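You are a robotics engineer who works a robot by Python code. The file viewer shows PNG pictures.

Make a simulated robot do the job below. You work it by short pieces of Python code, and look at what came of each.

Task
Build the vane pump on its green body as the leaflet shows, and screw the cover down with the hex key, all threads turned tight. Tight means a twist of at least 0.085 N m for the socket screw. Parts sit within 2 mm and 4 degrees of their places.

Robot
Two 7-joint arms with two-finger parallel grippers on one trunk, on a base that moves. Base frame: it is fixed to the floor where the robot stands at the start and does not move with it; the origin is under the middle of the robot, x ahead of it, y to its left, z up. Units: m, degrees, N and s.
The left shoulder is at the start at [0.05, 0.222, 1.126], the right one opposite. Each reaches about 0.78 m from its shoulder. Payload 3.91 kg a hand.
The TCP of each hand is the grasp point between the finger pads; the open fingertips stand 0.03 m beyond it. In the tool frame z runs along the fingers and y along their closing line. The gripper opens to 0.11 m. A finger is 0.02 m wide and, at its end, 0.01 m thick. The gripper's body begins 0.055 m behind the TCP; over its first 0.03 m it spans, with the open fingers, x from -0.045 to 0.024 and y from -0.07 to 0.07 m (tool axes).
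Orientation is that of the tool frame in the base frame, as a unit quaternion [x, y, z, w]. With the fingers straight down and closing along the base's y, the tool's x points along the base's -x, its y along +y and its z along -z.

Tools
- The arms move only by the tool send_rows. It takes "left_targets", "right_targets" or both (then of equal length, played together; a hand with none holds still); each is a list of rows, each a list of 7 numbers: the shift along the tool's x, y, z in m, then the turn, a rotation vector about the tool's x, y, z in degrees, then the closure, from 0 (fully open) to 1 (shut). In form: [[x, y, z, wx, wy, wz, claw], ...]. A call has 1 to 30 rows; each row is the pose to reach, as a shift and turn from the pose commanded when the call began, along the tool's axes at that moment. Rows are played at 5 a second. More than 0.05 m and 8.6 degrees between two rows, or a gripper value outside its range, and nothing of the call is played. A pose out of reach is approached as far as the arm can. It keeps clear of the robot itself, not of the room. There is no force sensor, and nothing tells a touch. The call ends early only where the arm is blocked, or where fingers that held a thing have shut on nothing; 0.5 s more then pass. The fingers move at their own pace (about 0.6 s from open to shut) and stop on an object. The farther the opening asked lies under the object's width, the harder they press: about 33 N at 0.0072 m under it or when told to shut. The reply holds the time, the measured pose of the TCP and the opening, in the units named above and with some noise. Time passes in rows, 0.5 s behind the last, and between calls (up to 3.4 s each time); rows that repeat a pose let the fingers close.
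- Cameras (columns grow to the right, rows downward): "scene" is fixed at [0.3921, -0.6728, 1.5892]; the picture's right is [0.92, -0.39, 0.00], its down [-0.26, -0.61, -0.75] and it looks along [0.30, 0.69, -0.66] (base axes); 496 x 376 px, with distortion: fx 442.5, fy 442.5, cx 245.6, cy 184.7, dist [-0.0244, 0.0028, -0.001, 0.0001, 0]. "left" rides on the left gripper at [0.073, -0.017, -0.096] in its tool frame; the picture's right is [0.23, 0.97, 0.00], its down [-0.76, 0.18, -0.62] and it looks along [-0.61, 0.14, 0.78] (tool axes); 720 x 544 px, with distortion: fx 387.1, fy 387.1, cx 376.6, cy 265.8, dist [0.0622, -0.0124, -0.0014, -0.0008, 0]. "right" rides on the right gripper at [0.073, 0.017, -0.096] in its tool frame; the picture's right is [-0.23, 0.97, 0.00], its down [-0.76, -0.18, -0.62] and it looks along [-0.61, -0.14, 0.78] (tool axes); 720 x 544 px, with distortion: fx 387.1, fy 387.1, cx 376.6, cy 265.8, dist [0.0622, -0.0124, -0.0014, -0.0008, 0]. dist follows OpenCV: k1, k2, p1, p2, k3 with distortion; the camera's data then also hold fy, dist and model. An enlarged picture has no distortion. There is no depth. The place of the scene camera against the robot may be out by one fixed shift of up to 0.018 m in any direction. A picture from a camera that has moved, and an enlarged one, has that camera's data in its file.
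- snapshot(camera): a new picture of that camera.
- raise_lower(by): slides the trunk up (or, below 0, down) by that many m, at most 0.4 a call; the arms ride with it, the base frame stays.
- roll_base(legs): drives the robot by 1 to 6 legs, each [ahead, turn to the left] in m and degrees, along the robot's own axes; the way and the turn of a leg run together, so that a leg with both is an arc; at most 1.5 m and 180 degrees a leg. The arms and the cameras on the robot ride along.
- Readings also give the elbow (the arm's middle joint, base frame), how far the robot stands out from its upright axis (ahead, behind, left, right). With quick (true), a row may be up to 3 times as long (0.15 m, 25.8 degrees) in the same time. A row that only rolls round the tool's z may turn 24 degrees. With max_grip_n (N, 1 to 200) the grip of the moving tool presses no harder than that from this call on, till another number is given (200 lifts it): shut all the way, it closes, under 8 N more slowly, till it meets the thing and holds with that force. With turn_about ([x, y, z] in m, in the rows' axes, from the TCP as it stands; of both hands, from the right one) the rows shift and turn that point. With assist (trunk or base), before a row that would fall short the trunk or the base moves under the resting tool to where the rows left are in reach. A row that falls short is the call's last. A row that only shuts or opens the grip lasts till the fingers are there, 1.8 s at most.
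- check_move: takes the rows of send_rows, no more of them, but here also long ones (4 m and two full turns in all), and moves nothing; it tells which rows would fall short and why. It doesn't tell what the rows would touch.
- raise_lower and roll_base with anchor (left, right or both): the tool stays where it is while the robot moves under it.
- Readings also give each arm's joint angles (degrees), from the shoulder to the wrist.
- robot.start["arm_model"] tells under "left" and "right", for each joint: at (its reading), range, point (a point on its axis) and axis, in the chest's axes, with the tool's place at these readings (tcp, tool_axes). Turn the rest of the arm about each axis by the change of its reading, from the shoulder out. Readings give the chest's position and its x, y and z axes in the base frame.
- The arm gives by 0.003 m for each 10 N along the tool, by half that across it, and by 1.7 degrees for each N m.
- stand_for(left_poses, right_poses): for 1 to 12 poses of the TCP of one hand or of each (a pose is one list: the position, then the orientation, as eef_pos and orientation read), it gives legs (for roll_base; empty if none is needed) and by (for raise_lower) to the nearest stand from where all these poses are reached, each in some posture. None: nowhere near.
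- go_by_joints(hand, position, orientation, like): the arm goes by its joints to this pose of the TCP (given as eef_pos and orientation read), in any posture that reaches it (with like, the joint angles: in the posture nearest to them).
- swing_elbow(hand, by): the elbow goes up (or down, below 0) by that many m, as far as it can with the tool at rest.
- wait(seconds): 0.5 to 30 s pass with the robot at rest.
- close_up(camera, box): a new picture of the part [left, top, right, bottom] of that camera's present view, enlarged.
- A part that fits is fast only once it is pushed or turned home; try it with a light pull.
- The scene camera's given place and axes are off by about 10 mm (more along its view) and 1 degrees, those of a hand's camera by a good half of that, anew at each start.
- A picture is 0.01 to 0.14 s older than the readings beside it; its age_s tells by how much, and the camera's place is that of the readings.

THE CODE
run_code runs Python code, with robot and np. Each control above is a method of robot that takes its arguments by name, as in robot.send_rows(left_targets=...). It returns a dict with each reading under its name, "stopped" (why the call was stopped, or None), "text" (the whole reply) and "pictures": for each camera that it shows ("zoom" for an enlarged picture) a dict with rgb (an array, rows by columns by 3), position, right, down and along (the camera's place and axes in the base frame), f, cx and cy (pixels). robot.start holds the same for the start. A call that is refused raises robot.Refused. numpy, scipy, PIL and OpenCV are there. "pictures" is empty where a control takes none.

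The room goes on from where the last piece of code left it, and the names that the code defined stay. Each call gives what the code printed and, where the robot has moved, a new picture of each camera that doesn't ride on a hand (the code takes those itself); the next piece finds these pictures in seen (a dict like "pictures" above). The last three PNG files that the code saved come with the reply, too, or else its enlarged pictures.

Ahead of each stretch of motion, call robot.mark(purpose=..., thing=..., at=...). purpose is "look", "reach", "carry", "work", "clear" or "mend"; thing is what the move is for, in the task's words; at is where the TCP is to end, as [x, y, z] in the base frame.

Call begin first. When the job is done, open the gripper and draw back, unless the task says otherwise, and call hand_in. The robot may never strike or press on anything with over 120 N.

Request:
begin()

```text
The code runs in /workdir/runs/start0.
time: 0.0
left_eef_pos: [0.3889, 0.1074, 1.18]
left_orientation: [0.0, 1.0, 0.001, 0.001]
left_gripper_width: 0.11
left_joint angles: [116.1, 29.1, -76.9, 92.8, -64.0, 113.1, -108.2]
left_elbow: [0.2876, 0.3486, 1.2491]
right_eef_pos: [0.3078, -0.1474, 1.1403]
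right_orientation: [0.001, 1.0, -0.001, 0.0]
right_gripper_width: 0.1102
right_joint angles: [105.6, 40.6, -63.4, 117.6, -59.9, 115.2, -93.2]
right_elbow: [0.277, -0.4027, 1.1962]
trunk travel left (down, up): [-0.368, 0.115]
robot x, y, heading: [0.0023, -0.0022, -0.1]
stands out: [0.434, 0.293, 0.416, 0.471]
chest position: [0.0005, 0.0003, 1.1262]
chest axes: [[1.0, 0.0, 0.0], [0.0, 1.0, 0.0], [0.0, 0.0, 1.0]]
at 0 s; pictures: scene
```

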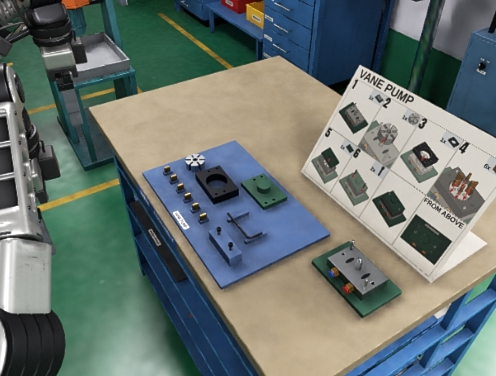

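```python
from PIL import Image
import cv2
print(robot.start.keys())
print(robot.start['arm_model'])
def save(p,name):
    Image.fromarray(np.asarray(p['rgb']).astype(np.uint8)).save(name)
r=robot.close_up(camera='scene',box=[295,55,496,290]); save(r['pictures']['zoom'],'a.png'); print(r['text'])
r=robot.close_up(camera='scene',box=[135,130,335,295]); save(r['pictures']['zoom'],'b.png')
r=robot.close_up(camera='scene',box=[305,230,410,325]); save(r['pictures']['zoom'],'c.png')
print({k:(v if k!='rgb' else v.shape) for k,v in r['pictures']['zoom'].items()})
```

```text
dict_keys(['stopped', 'text', 'time', 'left_eef_pos', 'left_orientation', 'left_gripper_width', 'left_joint angles', 'left_elbow', 'right_eef_pos', 'right_orientation', 'right_gripper_width', 'right_joint angles', 'right_elbow', 'trunk travel left (down, up)', 'robot x, y, heading', 'stands out', 'chest position', 'chest axes', 'pictures', 'arm_model'])
{'left': {'at': [116.1, 29.09, -76.9, 92.79, -64.04, 113.11, -108.18], 'range': [[-66.0, 170.0], [-23.0, 147.0], [-147.0, 147.0], [2.0, 144.0], [-164.0, 164.0], [-115.0, 115.0], [-172.0, 172.0]], 'point': [[0.05, 0.1578, 0.0], [0.05, 0.2222, 0.0], [0.1201, 0.2657, 0.0343], [0.29, 0.3499, 0.1226], [0.3325, 0.2783, 0.1669], [0.3887, 0.1072, 0.2438], [0.3888, 0.1072, 0.1888]], 'axis': [[0.0, -1.0, 0.0], [-0.4399, 0.0, 0.898], [-0.7847, -0.4862, -0.3844], [0.5274, -0.198, -0.8262], [-0.287, 0.8738, -0.3926], [0.9499, 0.3127, 0.0016], [-0.0016, -0.0003, 1.0]], 'slides': [False, False, False, False, False, False, False], 'tcp': [0.389, 0.1072, 0.0538], 'tool_axes': [[-1.0, -0.0007, -0.0016], [-0.0007, 1.0, 0.0003], [0.0016, 0.0003, -1.0]]}, 'right': {'at': [105.6, 40.61, -63.41, 117.64, -59.91, 115.16, -93.22], 'range': [[-66.0, 170.0], [-23.0, 147.0], [-147.0, 147.0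], [2.0, 144.0], [-164.0, 164.0], [-115.0, 115.0], [-172.0, 172.0]], 'point': [[0.05, -0.1578, 0.0], [0.05, -0.2222, 0.0], [0.1153, -0.2803, 0.0182], [0.2764, -0.4024, 0.0725], [0.2981, -0.3243, 0.1208], [0.3081, -0.1474, 0.2042], [0.3081, -0.1474, 0.1492]], 'axis': [[0.0, -1.0, 0.0], [0.2688, 0.0, -0.9632], [0.7313, -0.6508, 0.2041], [-0.521, -0.3398, 0.783], [0.0508, 0.9034, 0.4259], [-0.9984, 0.056, 0.0003], [-0.0002, 0.0008, -1.0]], 'slides': [False, False, False, False, False, False, False], 'tcp': [0.308, -0.1473, 0.0142], 'tool_axes': [[-1.0, -0.0002, 0.0002], [-0.0002, 1.0, 0.0008], [-0.0002, 0.0008, -1.0]]}}
1.58 times; it has an f, cx and cy of its own
{'position': array([ 0.3921, -0.6728,  1.5892]), 'right': array([ 0.9196, -0.3929,  0.    ]), 'down': array([-0.259 , -0.6061, -0.752 ]), 'along': array([ 0.2955,  0.6915, -0.6592]), 'f': 1730.8, 'cx': -191.9, 'cy': -177.7, 'age_s': 0.041, 'rgb': (375, 496, 3)}
at 0 s; pictures: a.png, b.png, c.png
```

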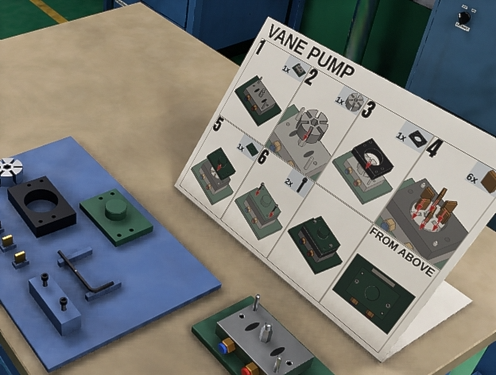

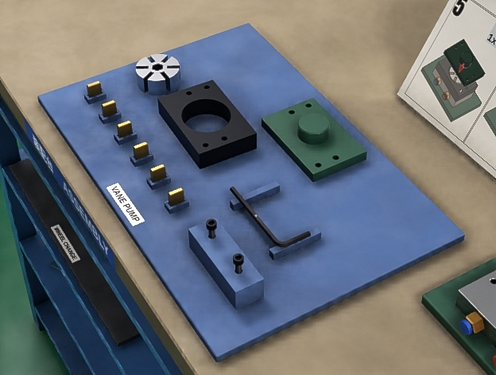

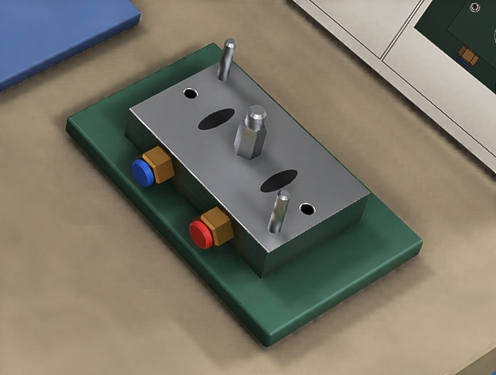

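```python
def zoom(cam,box,name=None):
    r=robot.close_up(camera=cam,box=[int(b) for b in box]); p=r['pictures']['zoom']
    if name: save(p,name)
    return p
def zc(cam,cx,cy,w,name=None):
    h=w*0.756
    return zoom(cam,[round(cx-w/2),round(cy-h/2),round(cx+w/2),round(cy+h/2)],name)
def tile(ps,name,nc=2,s=1.0):
    ims=[p['rgb'] if isinstance(p,dict) else p for p in ps]
    H=max(i.shape[0] for i in ims);W=max(i.shape[1] for i in ims)
    nr=(len(ims)+nc-1)//nc
    o=np.zeros((H*nr,W*nc,3),np.uint8)
    for k,i in enumerate(ims): o[(k//nc)*H:(k//nc)*H+i.shape[0],(k%nc)*W:(k%nc)*W+i.shape[1]]=i
    if s!=1: o=cv2.resize(o,None,fx=s,fy=s,interpolation=cv2.INTER_CUBIC)
    Image.fromarray(o).save(name)
cs=[(358,108),(390,130),(425,152),(462,180),(325,160),(356,183),(391,208),(430,233)]
ps=[zc('scene',x,y,82) for x,y in cs]
tile(ps[:4],'a.png',2,1.5);tile(ps[4:],'b.png',2,1.5)
```

```text
Traceback (most recent call last):
  File "code2", line 17, in <module>
    ps=[zc('scene',x,y,82) for x,y in cs]
        ~~^^^^^^^^^^^^^^^^
  File "code2", line 7, in zc
    return zoom(cam,[round(cx-w/2),round(cy-h/2),round(cx+w/2),round(cy+h/2)],name)
  File "code2", line 2, in zoom
    r=robot.close_up(camera=cam,box=[int(b) for b in box]); p=r['pictures']['zoom']
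Refused: 503 is not a number from 0 to 496
at 0 s; pictures: 005_zoom.png, 006_zoom.png, 007_zoom.png
```

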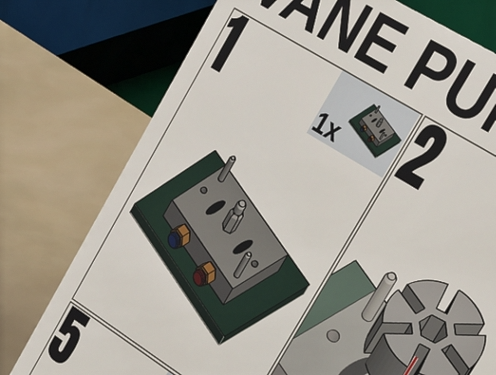

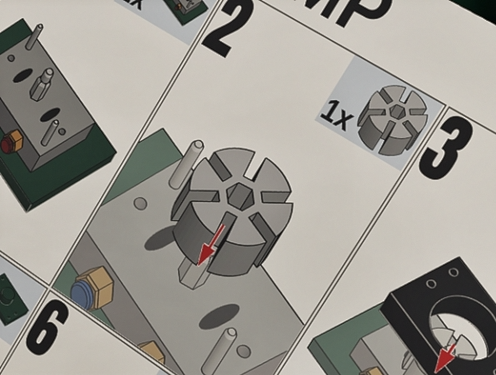

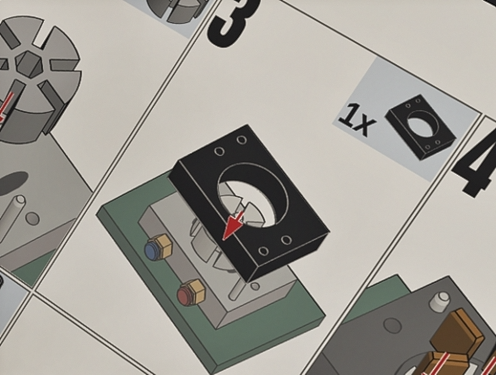

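```python
def zc(cam,cx,cy,w,name=None):
    W,H=(496,376) if cam=='scene' else (720,544)
    h=w*0.756
    cx=min(max(cx,w/2),W-w/2); cy=min(max(cy,h/2),H-h/2)
    return zoom(cam,[round(cx-w/2),round(cy-h/2),round(cx+w/2),round(cy+h/2)],name)
ps=[zc('scene',x,y,82) for x,y in cs[3:]]
tile(ps[:1],'a.png',1,2);tile(ps[1:3],'b.png',2,1.6);tile(ps[3:],'c.png',2,1.6)
```

```text
at 0 s; pictures: a.png, b.png, c.png
```

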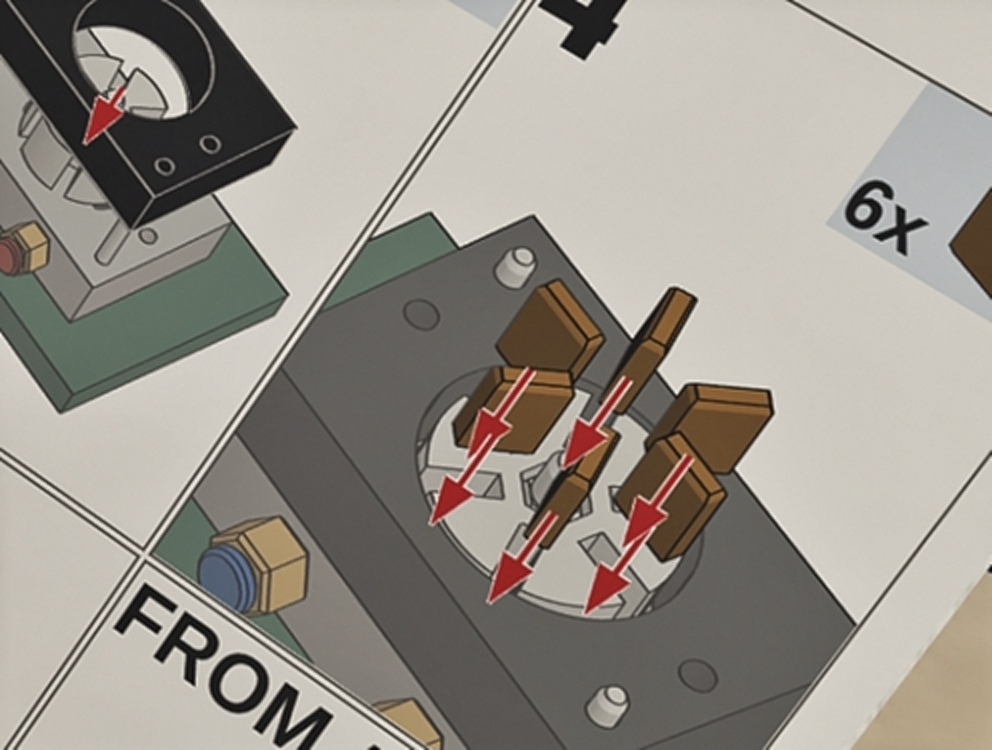

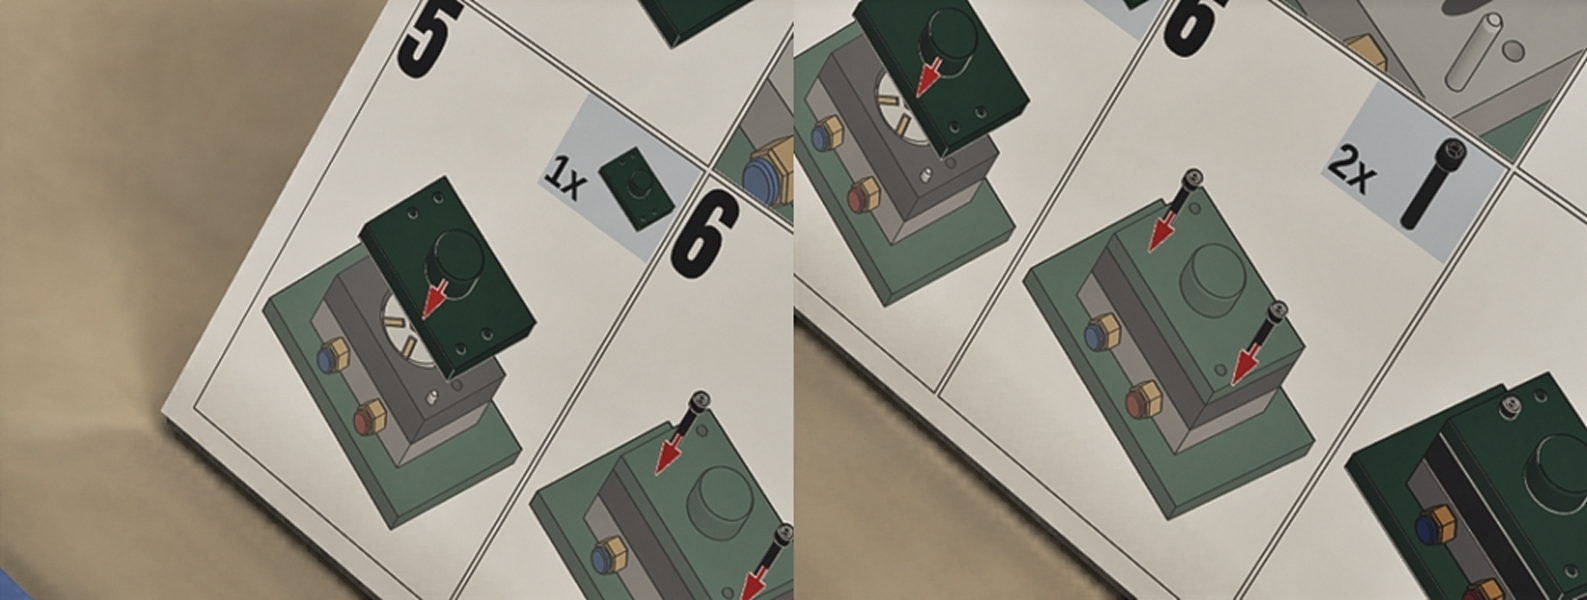

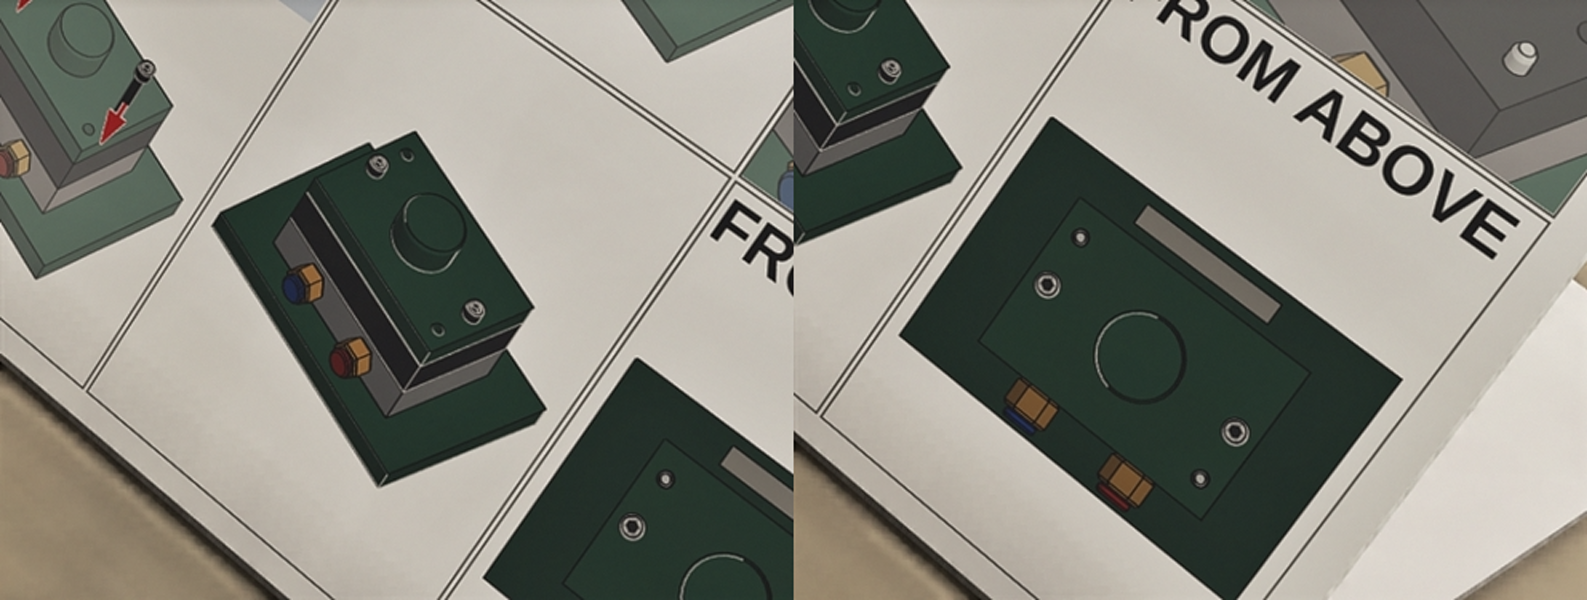

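```python
cs2=[(190,170),(215,185),(262,190),(235,235),(190,205),(356,272)]
S0=[zc('scene',x,y,82) for x,y in cs2]
tile(S0,'a.png',3,1.3)
L0=robot.snapshot(camera='left')['pictures']['left'];R0=robot.snapshot(camera='right')['pictures']['right']
save(L0,'b.png');save(R0,'c.png')
for p in (L0,R0): print({k:(v if k!='rgb' else v.shape) for k,v in p.items()})
```

```text
{'position': array([0.316 , 0.0921, 1.2752]), 'right': array([-0.2277,  0.9737,  0.    ]), 'down': array([0.7616, 0.1781, 0.6231]), 'along': array([ 0.6068,  0.1419, -0.7821]), 'f': 387.1, 'cx': 376.6, 'cy': 265.8, 'fy': 387.1, 'dist': array([ 0.0622, -0.0124, -0.0014, -0.0008,  0.    ]), 'model': 'radial', 'age_s': 0.045, 'rgb': (544, 720, 3)}
{'position': array([ 0.2344, -0.1311,  1.2363]), 'right': array([2.258e-01, 9.742e-01, 6.000e-04]), 'down': array([ 0.762 , -0.177 ,  0.6229]), 'along': array([ 0.6069, -0.1402, -0.7823]), 'f': 387.1, 'cx': 376.6, 'cy': 265.8, 'fy': 387.1, 'dist': array([ 0.0622, -0.0124, -0.0014, -0.0008,  0.    ]), 'model': 'radial', 'age_s': 0.032, 'rgb': (544, 720, 3)}
at 0 s; pictures: a.png, b.png, c.png
```

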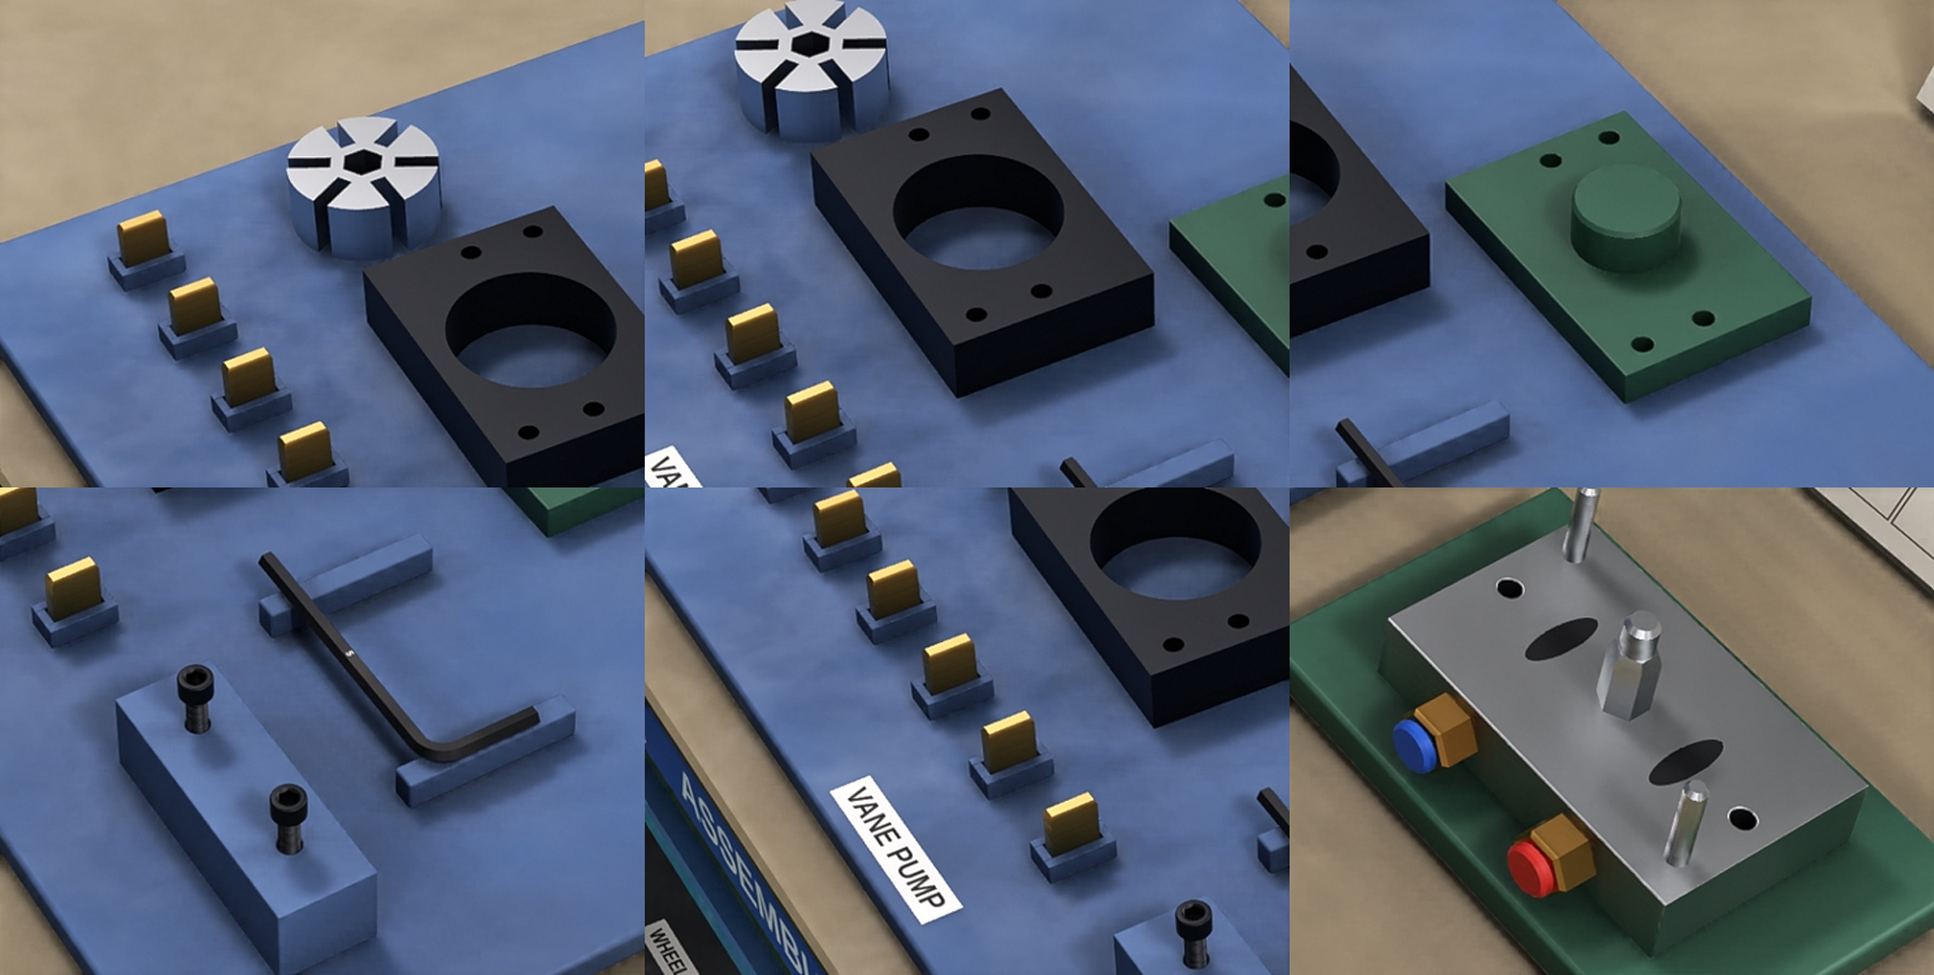

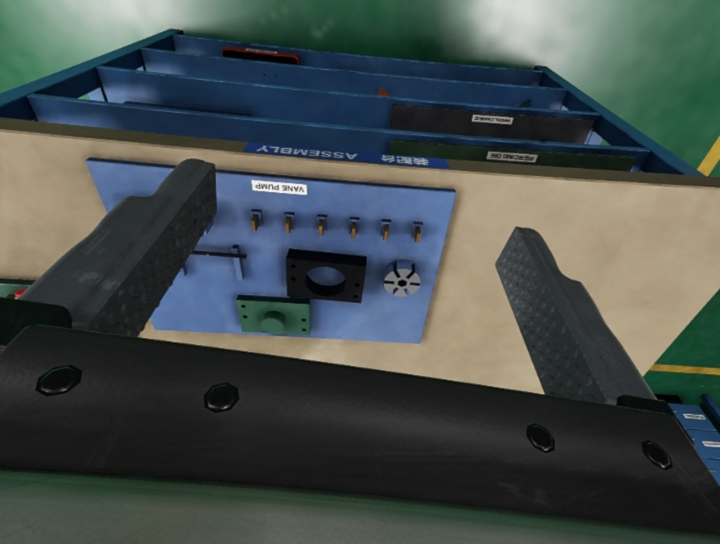

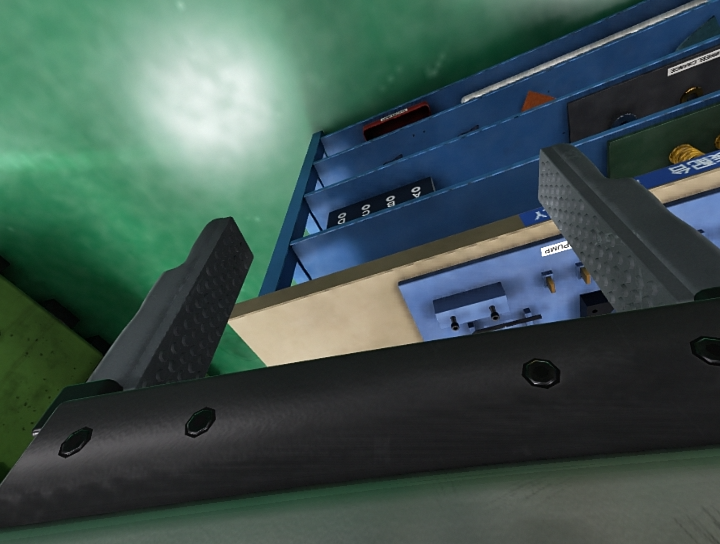

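```python
from scipy.spatial.transform import Rotation as Rot
from scipy.optimize import least_squares
np.set_printoptions(precision=4,suppress=True,linewidth=160)
def Kof(p): return np.array([[p['f'],0,p['cx']],[0,p.get('fy',p['f']),p['cy']],[0,0,1.]])
def Rof(p): return np.array([p['right'],p['down'],p['along']],float)
def ray(p,u,v):
    if 'dist' in p and p['dist'] is not None:
        n=cv2.undistortPoints(np.array([[[u,v]]],float),Kof(p),np.array(p['dist'],float))[0,0]
    else: n=np.array([(u-p['cx'])/p['f'],(v-p['cy'])/p.get('fy',p['f'])])
    d=Rof(p).T@np.array([n[0],n[1],1.]); return np.array(p['position'],float),d/np.linalg.norm(d)
def proj(p,X):
    X=np.atleast_2d(np.array(X,float)); c=(X-np.array(p['position']))@Rof(p).T
    D=np.array(p['dist'],float) if p.get('dist') is not None else np.zeros(5)
    return cv2.projectPoints(c,np.zeros(3),np.zeros(3),Kof(p),D)[0][:,0]
def onz(p,u,v,z):
    o,d=ray(p,u,v); return o+d*(z-o[2])/d[2]
def tri(obs):
    A=np.zeros((3,3));b=np.zeros(3);rs=[ray(*o) for o in obs]
    for o,d in rs:
        M=np.eye(3)-np.outer(d,d);A+=M;b+=M@o
    X=np.linalg.solve(A,b)
    return X,[np.linalg.norm(np.cross(X-o,d)) for o,d in rs]
LZ=[zc('left',x,y,120) for x,y in [(400,255),(325,255),(265,300),(240,245)]]
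RZ=[zc('right',x,y,120) for x,y in [(470,305),(560,280)]]
tile(LZ,'a.png',2);tile(RZ,'b.png',2)
print(LZ[0]['rgb'].shape,S0[0]['rgb'].shape)
```

```text
(546, 720, 3) (375, 496, 3)
at 0 s; pictures: a.png, b.png
```

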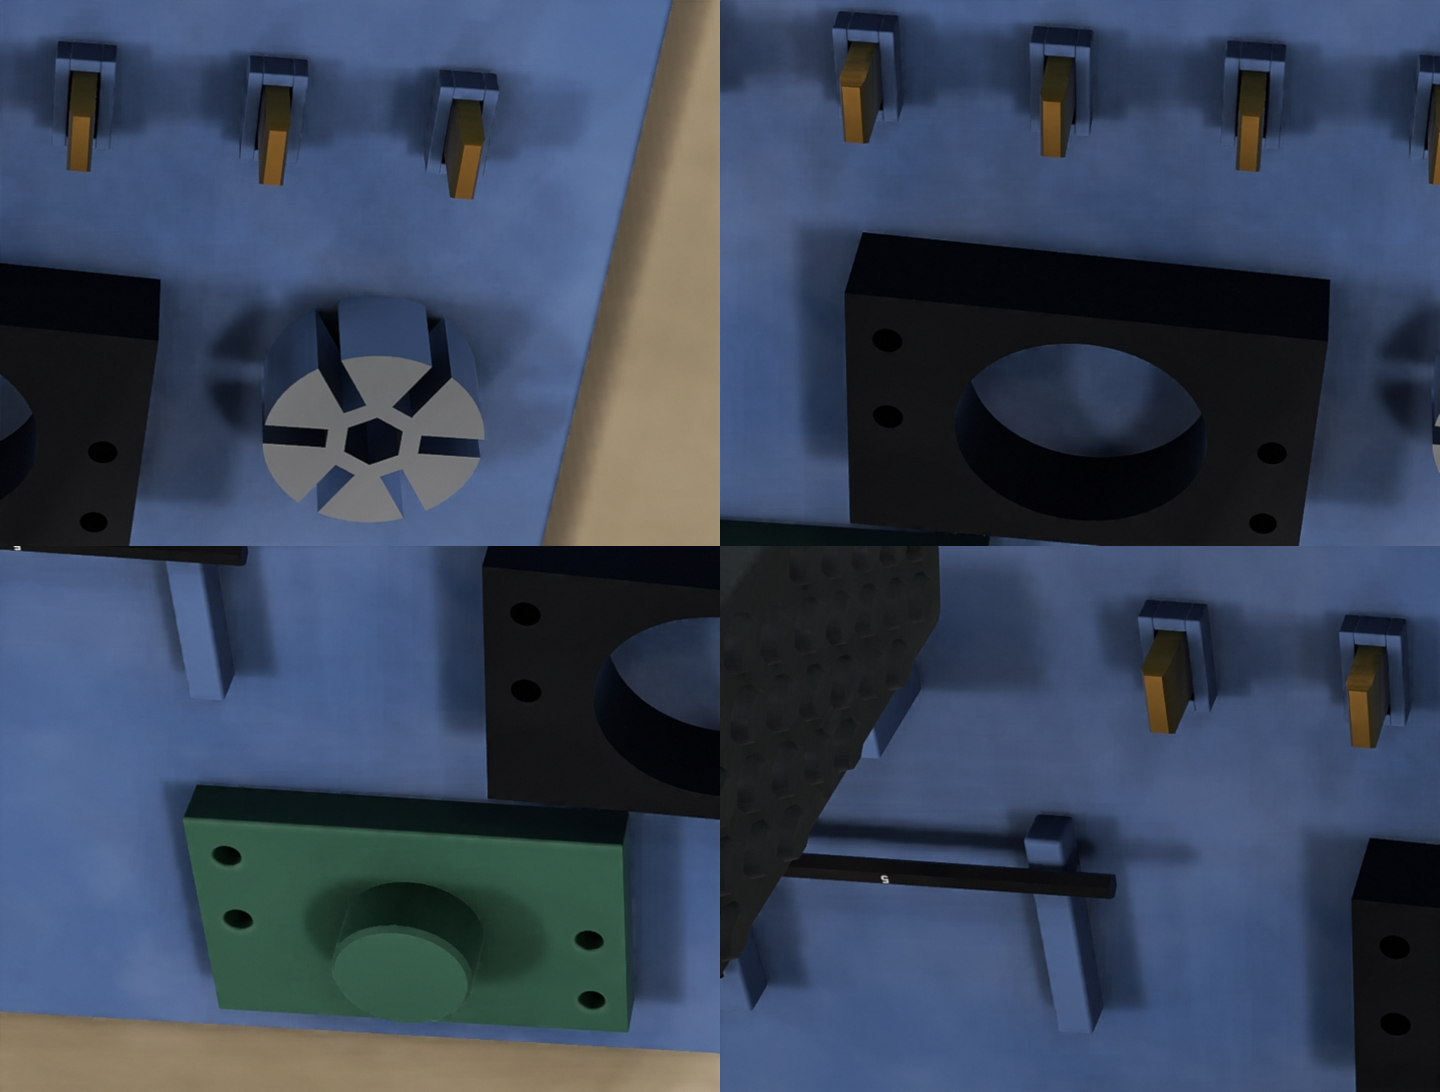

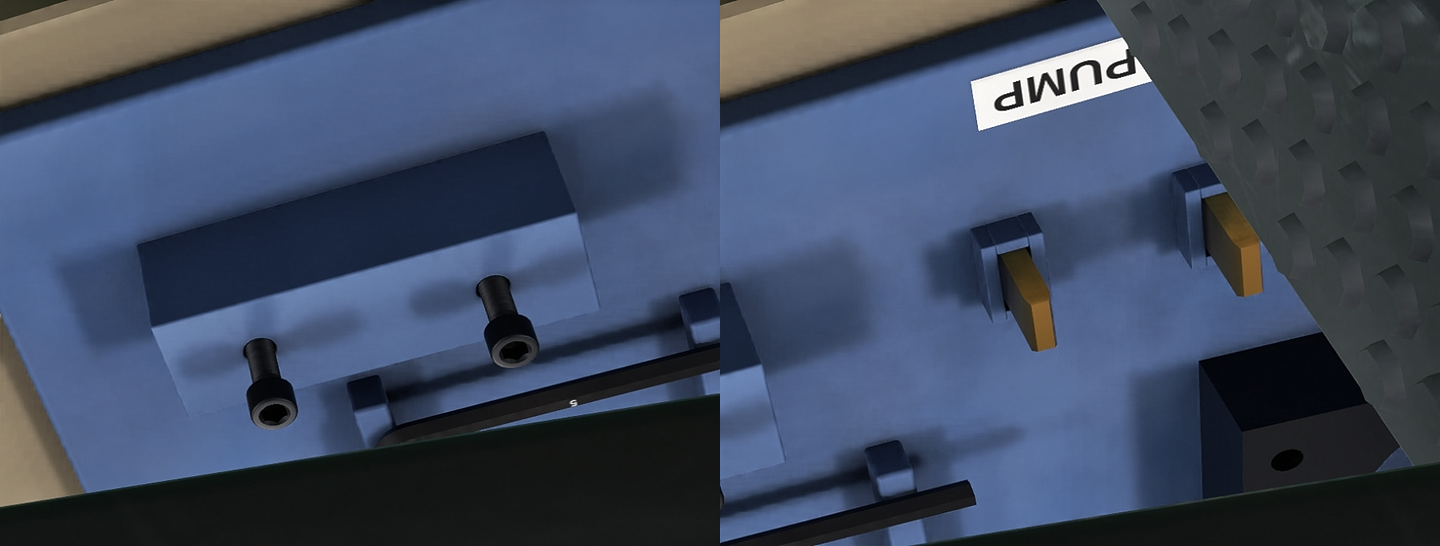

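```python
def s0(k,x,y): return (S0[k],(x+.5)/1.3-.5-(k%3)*496,(y+.5)/1.3-.5-(k//3)*375)
def lz(k,x,y): return (LZ[k],x-(k%2)*720,y-(k//2)*546)
def rz(k,x,y): return (RZ[k],x-(k%2)*720,y)
P0={'rotor':[s0(0,362,161),lz(0,373,441)],
'rh1':[s0(1,981,114),lz(1,1263,523)],'rh2':[s0(1,919,134),lz(1,1271,453)],'rh3':[s0(1,1041,291),lz(1,887,416)],'rh4':[s0(1,977,314),lz(1,887,340),rz(1,1286,460)],
'rc_nn':[s0(1,956,345),lz(1,845,293),rz(1,1242,431)],'rc_nn_b':[s0(1,958,398),lz(1,863,233),rz(1,1199,362)],'rc_np':[s0(1,811,153),lz(1,1327,340)],
'ch1':[s0(2,1609,137),lz(2,591,1000)],'ch2':[s0(2,1550,160),lz(2,589,940)],'ch3':[s0(2,1703,318),lz(2,238,919)],'ch4':[s0(2,1642,344),lz(2,226,855)],
'knob':[s0(2,1626,197),lz(2,402,977)],
'scrA':[s0(3,195,677),rz(0,514,351)],'scrB':[s0(3,288,799),rz(0,273,413)],
'v6':[s0(4,1070,802),lz(3,1159,703),rz(1,1041,325)],'v1':[s0(0,140,218),lz(0,466,171)],
'keyend':[s0(3,266,557),lz(3,1113,886),rz(1,972,493)]}
for k,o in P0.items():
    X,e=tri(o);print(k,X,np.array(e)*1000, tri(o[1:])[0] if len(o)>2 else '')
```

```text
rotor [0.6256 0.1976 0.8968] [3.4446 3.4446] 
rh1 [0.6647 0.1443 0.8945] [3.3862 3.3862] 
rh2 [0.6432 0.1418 0.8952] [3.5604 3.5604] 
rh3 [0.6531 0.0601 0.8931] [3.8121 3.8121] 
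rh4 [0.6325 0.0562 0.8924] [3.6954 4.9323 3.3929] [0.646  0.0584 0.881 ]
rc_nn [0.6224 0.0466 0.8918] [3.7841 4.9637 3.196 ] [0.6352 0.0486 0.8809]
rc_nn_b [0.6222 0.0464 0.8709] [4.1892 5.2188 3.2749] [0.6356 0.0485 0.859 ]
rc_np [0.6096 0.1468 0.895 ] [4.0517 4.0517] 
ch1 [0.7603 0.0847 0.8823] [2.72 2.72] 
ch2 [0.7388 0.0818 0.8825] [2.9479 2.9479] 
ch3 [ 0.7525 -0.0003  0.8805] [3.1113 3.1113] 
ch4 [ 0.731  -0.0035  0.8808] [3.2565 3.2565] 
knob [0.7457 0.0412 0.897 ] [2.6926 2.6926] 
scrA [ 0.589  -0.0707  0.9172] [0.711 0.711] 
scrB [ 0.5966 -0.1184  0.9162] [1.2215 1.2215] 
v6 [0.5834 0.0061 0.8914] [4.2819 5.4188 3.7403] [0.5963 0.0068 0.879 ]
v1 [0.552  0.1959 0.8982] [4.2829 4.2829] 
keyend [ 0.638  -0.0033  0.8828] [3.9007 4.8627 3.2804] [ 0.6512 -0.0028  0.8718]
at 0 s; pictures: none, as the robot has not moved
```

```python
SC=robot.start['pictures']['scene']
for uv in [(86,108),(282,375),(279,56),(496,268),(352,375)]: print('table',onz(SC,*uv,0.862))
for uv in [(2,128),(360,163),(718,186)]: print('tableL',onz(L0,*uv,0.855))
for uv in [(228,320),(520,228),(265,363)]: print('tableR',onz(R0,*uv,0.855))
print('legs',onz(R0,318,133,0),onz(L0,177,31,0),onz(L0,540,67,0))
for n,uv in dict(c1=(1388,620),c2=(1665,905),c3=(1868,787),h1=(1510,588),h2=(1743,819),p1=(1576,556),p2=(1678,859),sh=(1627,700)).items(): print(n,onz(*s0(5,*uv),0.89))
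for uv in [(302,173),(432,282),(487,264)]: print('leaf',onz(SC,*uv,0.86))
for i in range(4):
    r=robot.snapshot(camera='right'); print(r.keys() if i==0 else '', r['pictures']['right']['position'], r['pictures']['right']['along'],r['text'])
q=[0,1,0,0]
print(robot.stand_for(right_poses=[[0.82,-0.29,0.93]+q,[0.63,0.2,0.9]+q,[0.75,0.04,0.91]+q,[0.56,0.2,0.91]+q,[0.6,-0.12,0.93]+q])['text'])
print(robot.stand_for(right_poses=[[0.82,-0.29,0.93]+q])['text'])
zoom('scene',[0,0,250,376],'a.png')
```

```text
table [0.4026 0.6193 0.862 ]
table [ 0.5838 -0.3797  0.862 ]
table [1.1197 0.7121 0.862 ]
table [ 1.0911 -0.3538  0.862 ]
table [ 0.6918 -0.4263  0.862 ]
tableL [ 0.5528 -0.2527  0.855 ]
tableL [0.5004 0.1158 0.855 ]
tableL [0.4382 0.5256 0.855 ]
tableR [ 0.5778 -0.4241  0.855 ]
tableR [ 0.5134 -0.0248  0.855 ]
tableR [ 0.6795 -0.4124  0.855 ]
legs [ 0.6253 -0.4123  0.    ] [ 0.6211 -0.405   0.    ] [0.4695 0.6215 0.    ]
c1 [ 0.7695 -0.2107  0.89  ]
c2 [ 0.7852 -0.3121  0.89  ]
c3 [ 0.8511 -0.3028  0.89  ]
h1 [ 0.8043 -0.214   0.89  ]
h2 [ 0.8171 -0.2986  0.89  ]
p1 [ 0.8262 -0.2116  0.89  ]
p2 [ 0.7957 -0.3022  0.89  ]
sh [ 0.8117 -0.2568  0.89  ]
leaf [0.8707 0.077  0.86  ]
leaf [ 0.9465 -0.3276  0.86  ]
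leaf [ 1.0838 -0.3375  0.86  ]
dict_keys(['stopped', 'text', 'taken', 'pictures']) [ 0.2344 -0.1311  1.2363] [ 0.6069 -0.1402 -0.7823] taken
 [ 0.2344 -0.1311  1.2363] [ 0.6069 -0.1402 -0.7823] taken
 [ 0.2344 -0.1311  1.2363] [ 0.6069 -0.1402 -0.7823] taken
 [ 0.2344 -0.1311  1.2363] [ 0.6069 -0.1402 -0.7823] taken
legs: [[0.225, 0.0], [0.0, 30.0]]
by: 0.0
legs: [[0.225, 0.0], [0.0, 30.0]]
by: 0.0
at 0 s; pictures: scene, a.png
```

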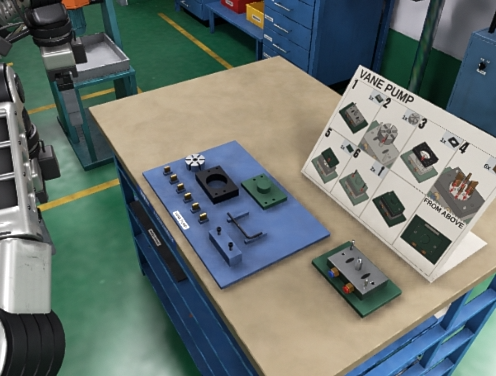

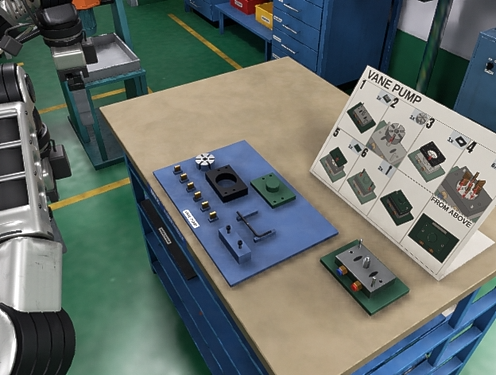

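```python
AM=robot.start['arm_model']
def fk(hand,q):
    m=AM[hand];R=np.eye(3);t=np.zeros(3);pts=[]
    for i in range(7):
        p=np.array(m['point'][i]);a=np.array(m['axis'][i]);a=a/np.linalg.norm(a)
        pts.append(R@p+t)
        Ri=cv2.Rodrigues(a*np.radians(q[i]-m['at'][i]))[0]
        t=t+R@(p-Ri@p);R=R@Ri
    return R@np.array(m['tcp'])+t,R@np.array(m['tool_axes']).T,np.array(pts)
def Rz(a): return Rot.from_euler('z',a,degrees=True).as_matrix()
def Ry(a): return Rot.from_euler('y',a,degrees=True).as_matrix()
def Rx(a): return Rot.from_euler('x',a,degrees=True).as_matrix()
RD=np.diag([-1.,1,-1])
def down(yaw): return Rz(yaw)@RD
def ik(hand,P,R,stand,q0=None,w=0.002):
    x,y,h,z=stand; Pc=Rz(-h)@(np.array(P)-[x,y,z]);Rc=Rz(-h)@R
    rg=np.array(AM[hand]['range']);q0=np.clip(np.array(AM[hand]['at'] if q0 is None else q0,float),rg[:,0]+1,rg[:,1]-1)
    def f(q):
        p,r,_=fk(hand,q);return np.r_[(p-Pc)*1000,np.degrees(cv2.Rodrigues(r@Rc.T)[0][:,0])*3,(q-q0)*w]
    s=least_squares(f,q0,bounds=(rg[:,0],rg[:,1]))
    return s.x,np.linalg.norm(s.fun[:6])
for j4 in (2,20,40,60,90,120,144):
    q=list(AM['right']['at']);q[3]=j4;_,_,pt=fk('right',q);print(j4,np.linalg.norm(pt[5]-pt[1]))
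T={'body':[0.815,-0.257,0.92],'scr2':[0.82,-0.30,1.02],'rotor':[0.63,0.2,0.905],'cover':[0.75,0.04,0.91],'v1':[0.56,0.2,0.91],'v6':[0.59,0.0,0.91],'scrB':[0.6,-0.12,0.93]}
for stand in [(0.2,0,8.5,1.126),(0.225,0,30,1.126),(0.22,0,20,1.126),(0.22,0,40,1.126)]:
    print(stand)
    for k,P in T.items():
        q,e=ik('right',P,down(8.5),stand);print('  ',k,q.round(0),round(e,1))
```

```text
2 0.5862978529586801
20 0.5837307829921073
40 0.5640401622809262
60 0.5272168516067208
90 0.4424429115998626
120 0.3275438771385202
144 0.21916803612604233
(0.2, 0, 8.5, 1.126)
   body [  80.   40.  -73.   56. -102.   95. -165.] 0.0
   scr2 [  99.   42.  -89.   49.  -90.   99. -172.] 1.9
   rotor [  87.  -15.  -92.   54.  -92.   87. -111.] 0.0
   cover [  83.    8.  -82.   58.  -99.   92. -131.] 0.0
   v1 [ 87. -12. -92.  72. -92.  88. -96.] 0.0
   v6 [ 85.  27. -89. 108. -95.  90. -99.] 0.0
   scrB [  78.   50.  -77.  119.  -95.   97. -112.] 0.0
(0.225, 0, 30, 1.126)
   body [  84.   85.  -86.   89.  -90.   88. -155.] 0.0
   scr2 [  96.   86.  -81.   82.  -92.  105. -163.] 0.0
   rotor [ 85.  18. -90.  89. -94.  89. -87.] 0.0
   cover [  76.   46.  -76.   95.  -99.   95. -112.] 0.0
   v1 [ 86.  15. -91.  99. -94.  89. -74.] 0.0
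   v6 [ 76.  56. -81. 133. -97.  94. -82.] 0.0
   scrB [  74.   87.  -76.  143.  -92.   90. -103.] 0.0
(0.22, 0, 20, 1.126)
   body [  79.   66.  -78.   79.  -95.   91. -156.] 0.0
   scr2 [  96.   68.  -82.   72.  -92.  104. -164.] 0.0
   rotor [ 87.   4. -92.  76. -92.  87. -96.] 0.0
   cover [  80.   30.  -79.   82.  -99.   94. -118.] 0.0
   v1 [ 88.   2. -92.  88. -92.  87. -83.] 0.0
   v6 [ 84.  42. -89. 123. -95.  90. -88.] 0.0
   scrB [  79.   69.  -80.  134.  -93.   93. -104.] 0.0
(0.22, 0, 40, 1.126)
   body [  87.  102.  -91.   93.  -90.   86. -157.] 0.0
   scr2 [  99.  102.  -81.   86.  -93.  108. -165.] 0.0
   rotor [ 83.  33. -87.  99. -96.  91. -82.] 0.0
   cover [  77.   63.  -78.  104.  -96.   91. -109.] 0.0
   v1 [ 85.  28. -90. 109. -95.  90. -68.] 0.0
   v6 [ 73.  72. -78. 141. -97.  91. -80.] 0.0
   scrB [  -5.  147.  -29.  144.  -58.   30. -128.] 12.9
at 0 s; pictures: none, as the robot has not moved
```

```python
robot.mark(purpose='reach',thing='rotor',at=[0.533,-0.037,1.14])
r=robot.roll_base(legs=[[0.2,15]]);print(r['text']);LAST=r
L1=robot.snapshot(camera='left')['pictures']['left'];R1=robot.snapshot(camera='right')['pictures']['right']
save(L1,'b.png');save(R1,'c.png')
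```

```text
time: 1.9
left_eef_pos: [0.5451, 0.2322, 1.1791]
left_orientation: [-0.132, 0.991, -0.001, 0.001]
left_gripper_width: 0.11
left_joint angles: [116.1, 29.1, -76.9, 92.8, -64.0, 113.1, -108.2]
left_elbow: [0.3856, 0.4391, 1.2506]
right_eef_pos: [0.535, -0.0346, 1.1404]
right_orientation: [-0.133, 0.991, 0.0, 0.0]
right_gripper_width: 0.1102
right_joint angles: [105.6, 40.5, -63.4, 117.6, -60.0, 115.2, -93.2]
right_elbow: [0.5693, -0.2904, 1.1958]
trunk travel left (down, up): [-0.368, 0.115]
robot x, y, heading: [0.197, 0.0271, 15.1]
stands out: [0.434, 0.293, 0.416, 0.471]
chest position: [0.1986, 0.0267, 1.1255]
chest axes: [[0.9651, 0.2619, -0.0003], [-0.2619, 0.9651, -0.0001], [0.0003, 0.0001, 1.0]]
at 2 s; pictures: scene, b.png, c.png
```

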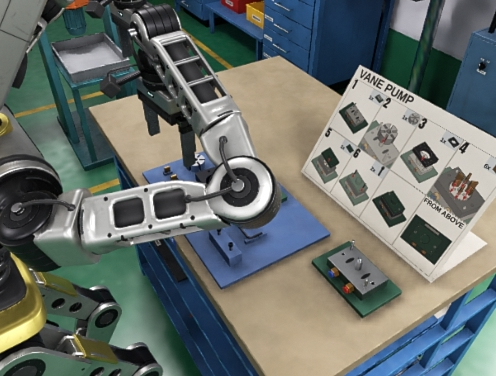

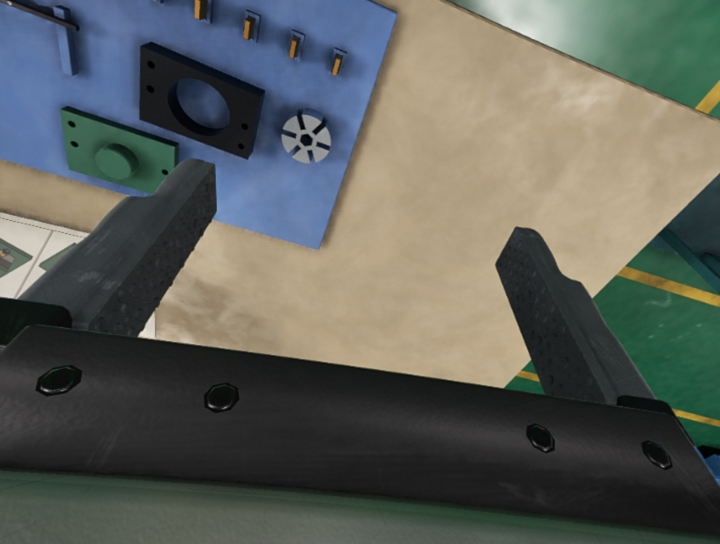

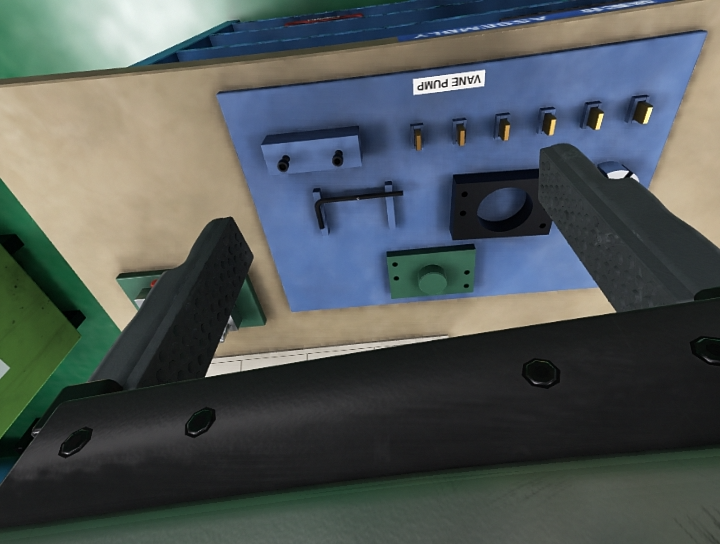

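```python
import time, pickle
def mosaic(cam,box,Z=4):
    W,H=(496,376) if cam=='scene' else (720,544)
    w=int(W/Z);h=int(round(w*H/W))
    l,t,r_,b=box; l=max(0,l);t=max(0,t);r_=min(W,r_);b=min(H,b)
    nx=max(1,int(np.ceil((r_-l-w)/(w*0.88)))+1);ny=max(1,int(np.ceil((b-t-h)/(h*0.88)))+1)
    xs=np.linspace(l,r_-w,nx) if nx>1 else [min(max(0,(l+r_-w)/2),W-w)]
    ys=np.linspace(t,b-h,ny) if ny>1 else [min(max(0,(t+b-h)/2),H-h)]
    ps=[zoom(cam,[int(x),int(y),int(x)+w,int(y)+h]) for y in ys for x in xs]
    F=(442.5 if cam=='scene' else 387.1)*Z
    x0=min((0-p['cx'])/p['f'] for p in ps);x1=max((p['rgb'].shape[1]-p['cx'])/p['f'] for p in ps)
    y0=min((0-p['cy'])/p['f'] for p in ps);y1=max((p['rgb'].shape[0]-p['cy'])/p['f'] for p in ps)
    cx,cy=-x0*F,-y0*F;sz=(int((x1-x0)*F),int((y1-y0)*F))
    acc=np.zeros((sz[1],sz[0],3),np.float32);wt=np.zeros((sz[1],sz[0]),np.float32)
    for p in ps:
        s=F/p['f'];M=np.array([[s,0,cx-s*p['cx']],[0,s,cy-s*p['cy']]])
        hh,ww=p['rgb'].shape[:2]
        m=np.outer(np.minimum(np.minimum(np.arange(hh),np.arange(hh)[::-1]),40),np.minimum(np.minimum(np.arange(ww),np.arange(ww)[::-1]),40)).astype(np.float32)
        mm=cv2.warpAffine(m,M,sz);acc+=cv2.warpAffine(p['rgb'].astype(np.float32),M,sz,flags=cv2.INTER_CUBIC,borderMode=cv2.BORDER_REPLICATE)*mm[...,None];wt+=mm
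    o=dict(ps[0]);o.update(rgb=np.clip(acc/np.maximum(wt,1e-3)[...,None],0,255).astype(np.uint8),f=F,cx=cx,cy=cy,cam=cam)
    o.pop('fy',None);o.pop('dist',None)
    if cam!='scene': o['tp']=np.array(LAST[cam+'_eef_pos']);o['tq']=np.array(LAST[cam+'_orientation']);o['w']=LAST[cam+'_gripper_width'];o['q']=LAST[cam+'_joint angles']
    return o
V={}
t=time.time();V['R1']=mosaic('right',[210,20,720,320],4);print(time.time()-t)
V['L1']=mosaic('left',[0,0,400,255],4);print(time.time()-t)
save(V['R1'],'a.png');save(V['L1'],'b.png')
print({k:(v if k!='rgb' else v.shape) for k,v in V['R1'].items()},V['L1']['rgb'].shape)
print(repr(V['R1']['position'].tolist()),V['R1']['along'].tolist(),LAST['right_orientation'])
```

```text
9.006666421890259
13.1897714138031
{'position': array([ 0.4596, -0.0383,  1.2363]), 'right': array([-0.0375,  0.9993, -0.0003]), 'down': array([0.7822, 0.0295, 0.6223]), 'along': array([ 0.6218,  0.0231, -0.7828]), 'f': 1548.4, 'cx': 660.0665896843727, 'cy': 967.2919081430309, 'age_s': 0.039, 'rgb': (1184, 1999, 3), 'cam': 'right', 'tp': array([ 0.535 , -0.0346,  1.1404]), 'tq': array([-0.133,  0.991,  0.   ,  0.   ]), 'w': 0.1102, 'q': [105.6, 40.5, -63.4, 117.6, -60.0, 115.2, -93.2]} (1000, 1536, 3)
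[0.4596, -0.0383, 1.2363] [0.6218, 0.0231, -0.7828] [-0.133, 0.991, 0.0, 0.0]
at 2 s; pictures: a.png, b.png
```

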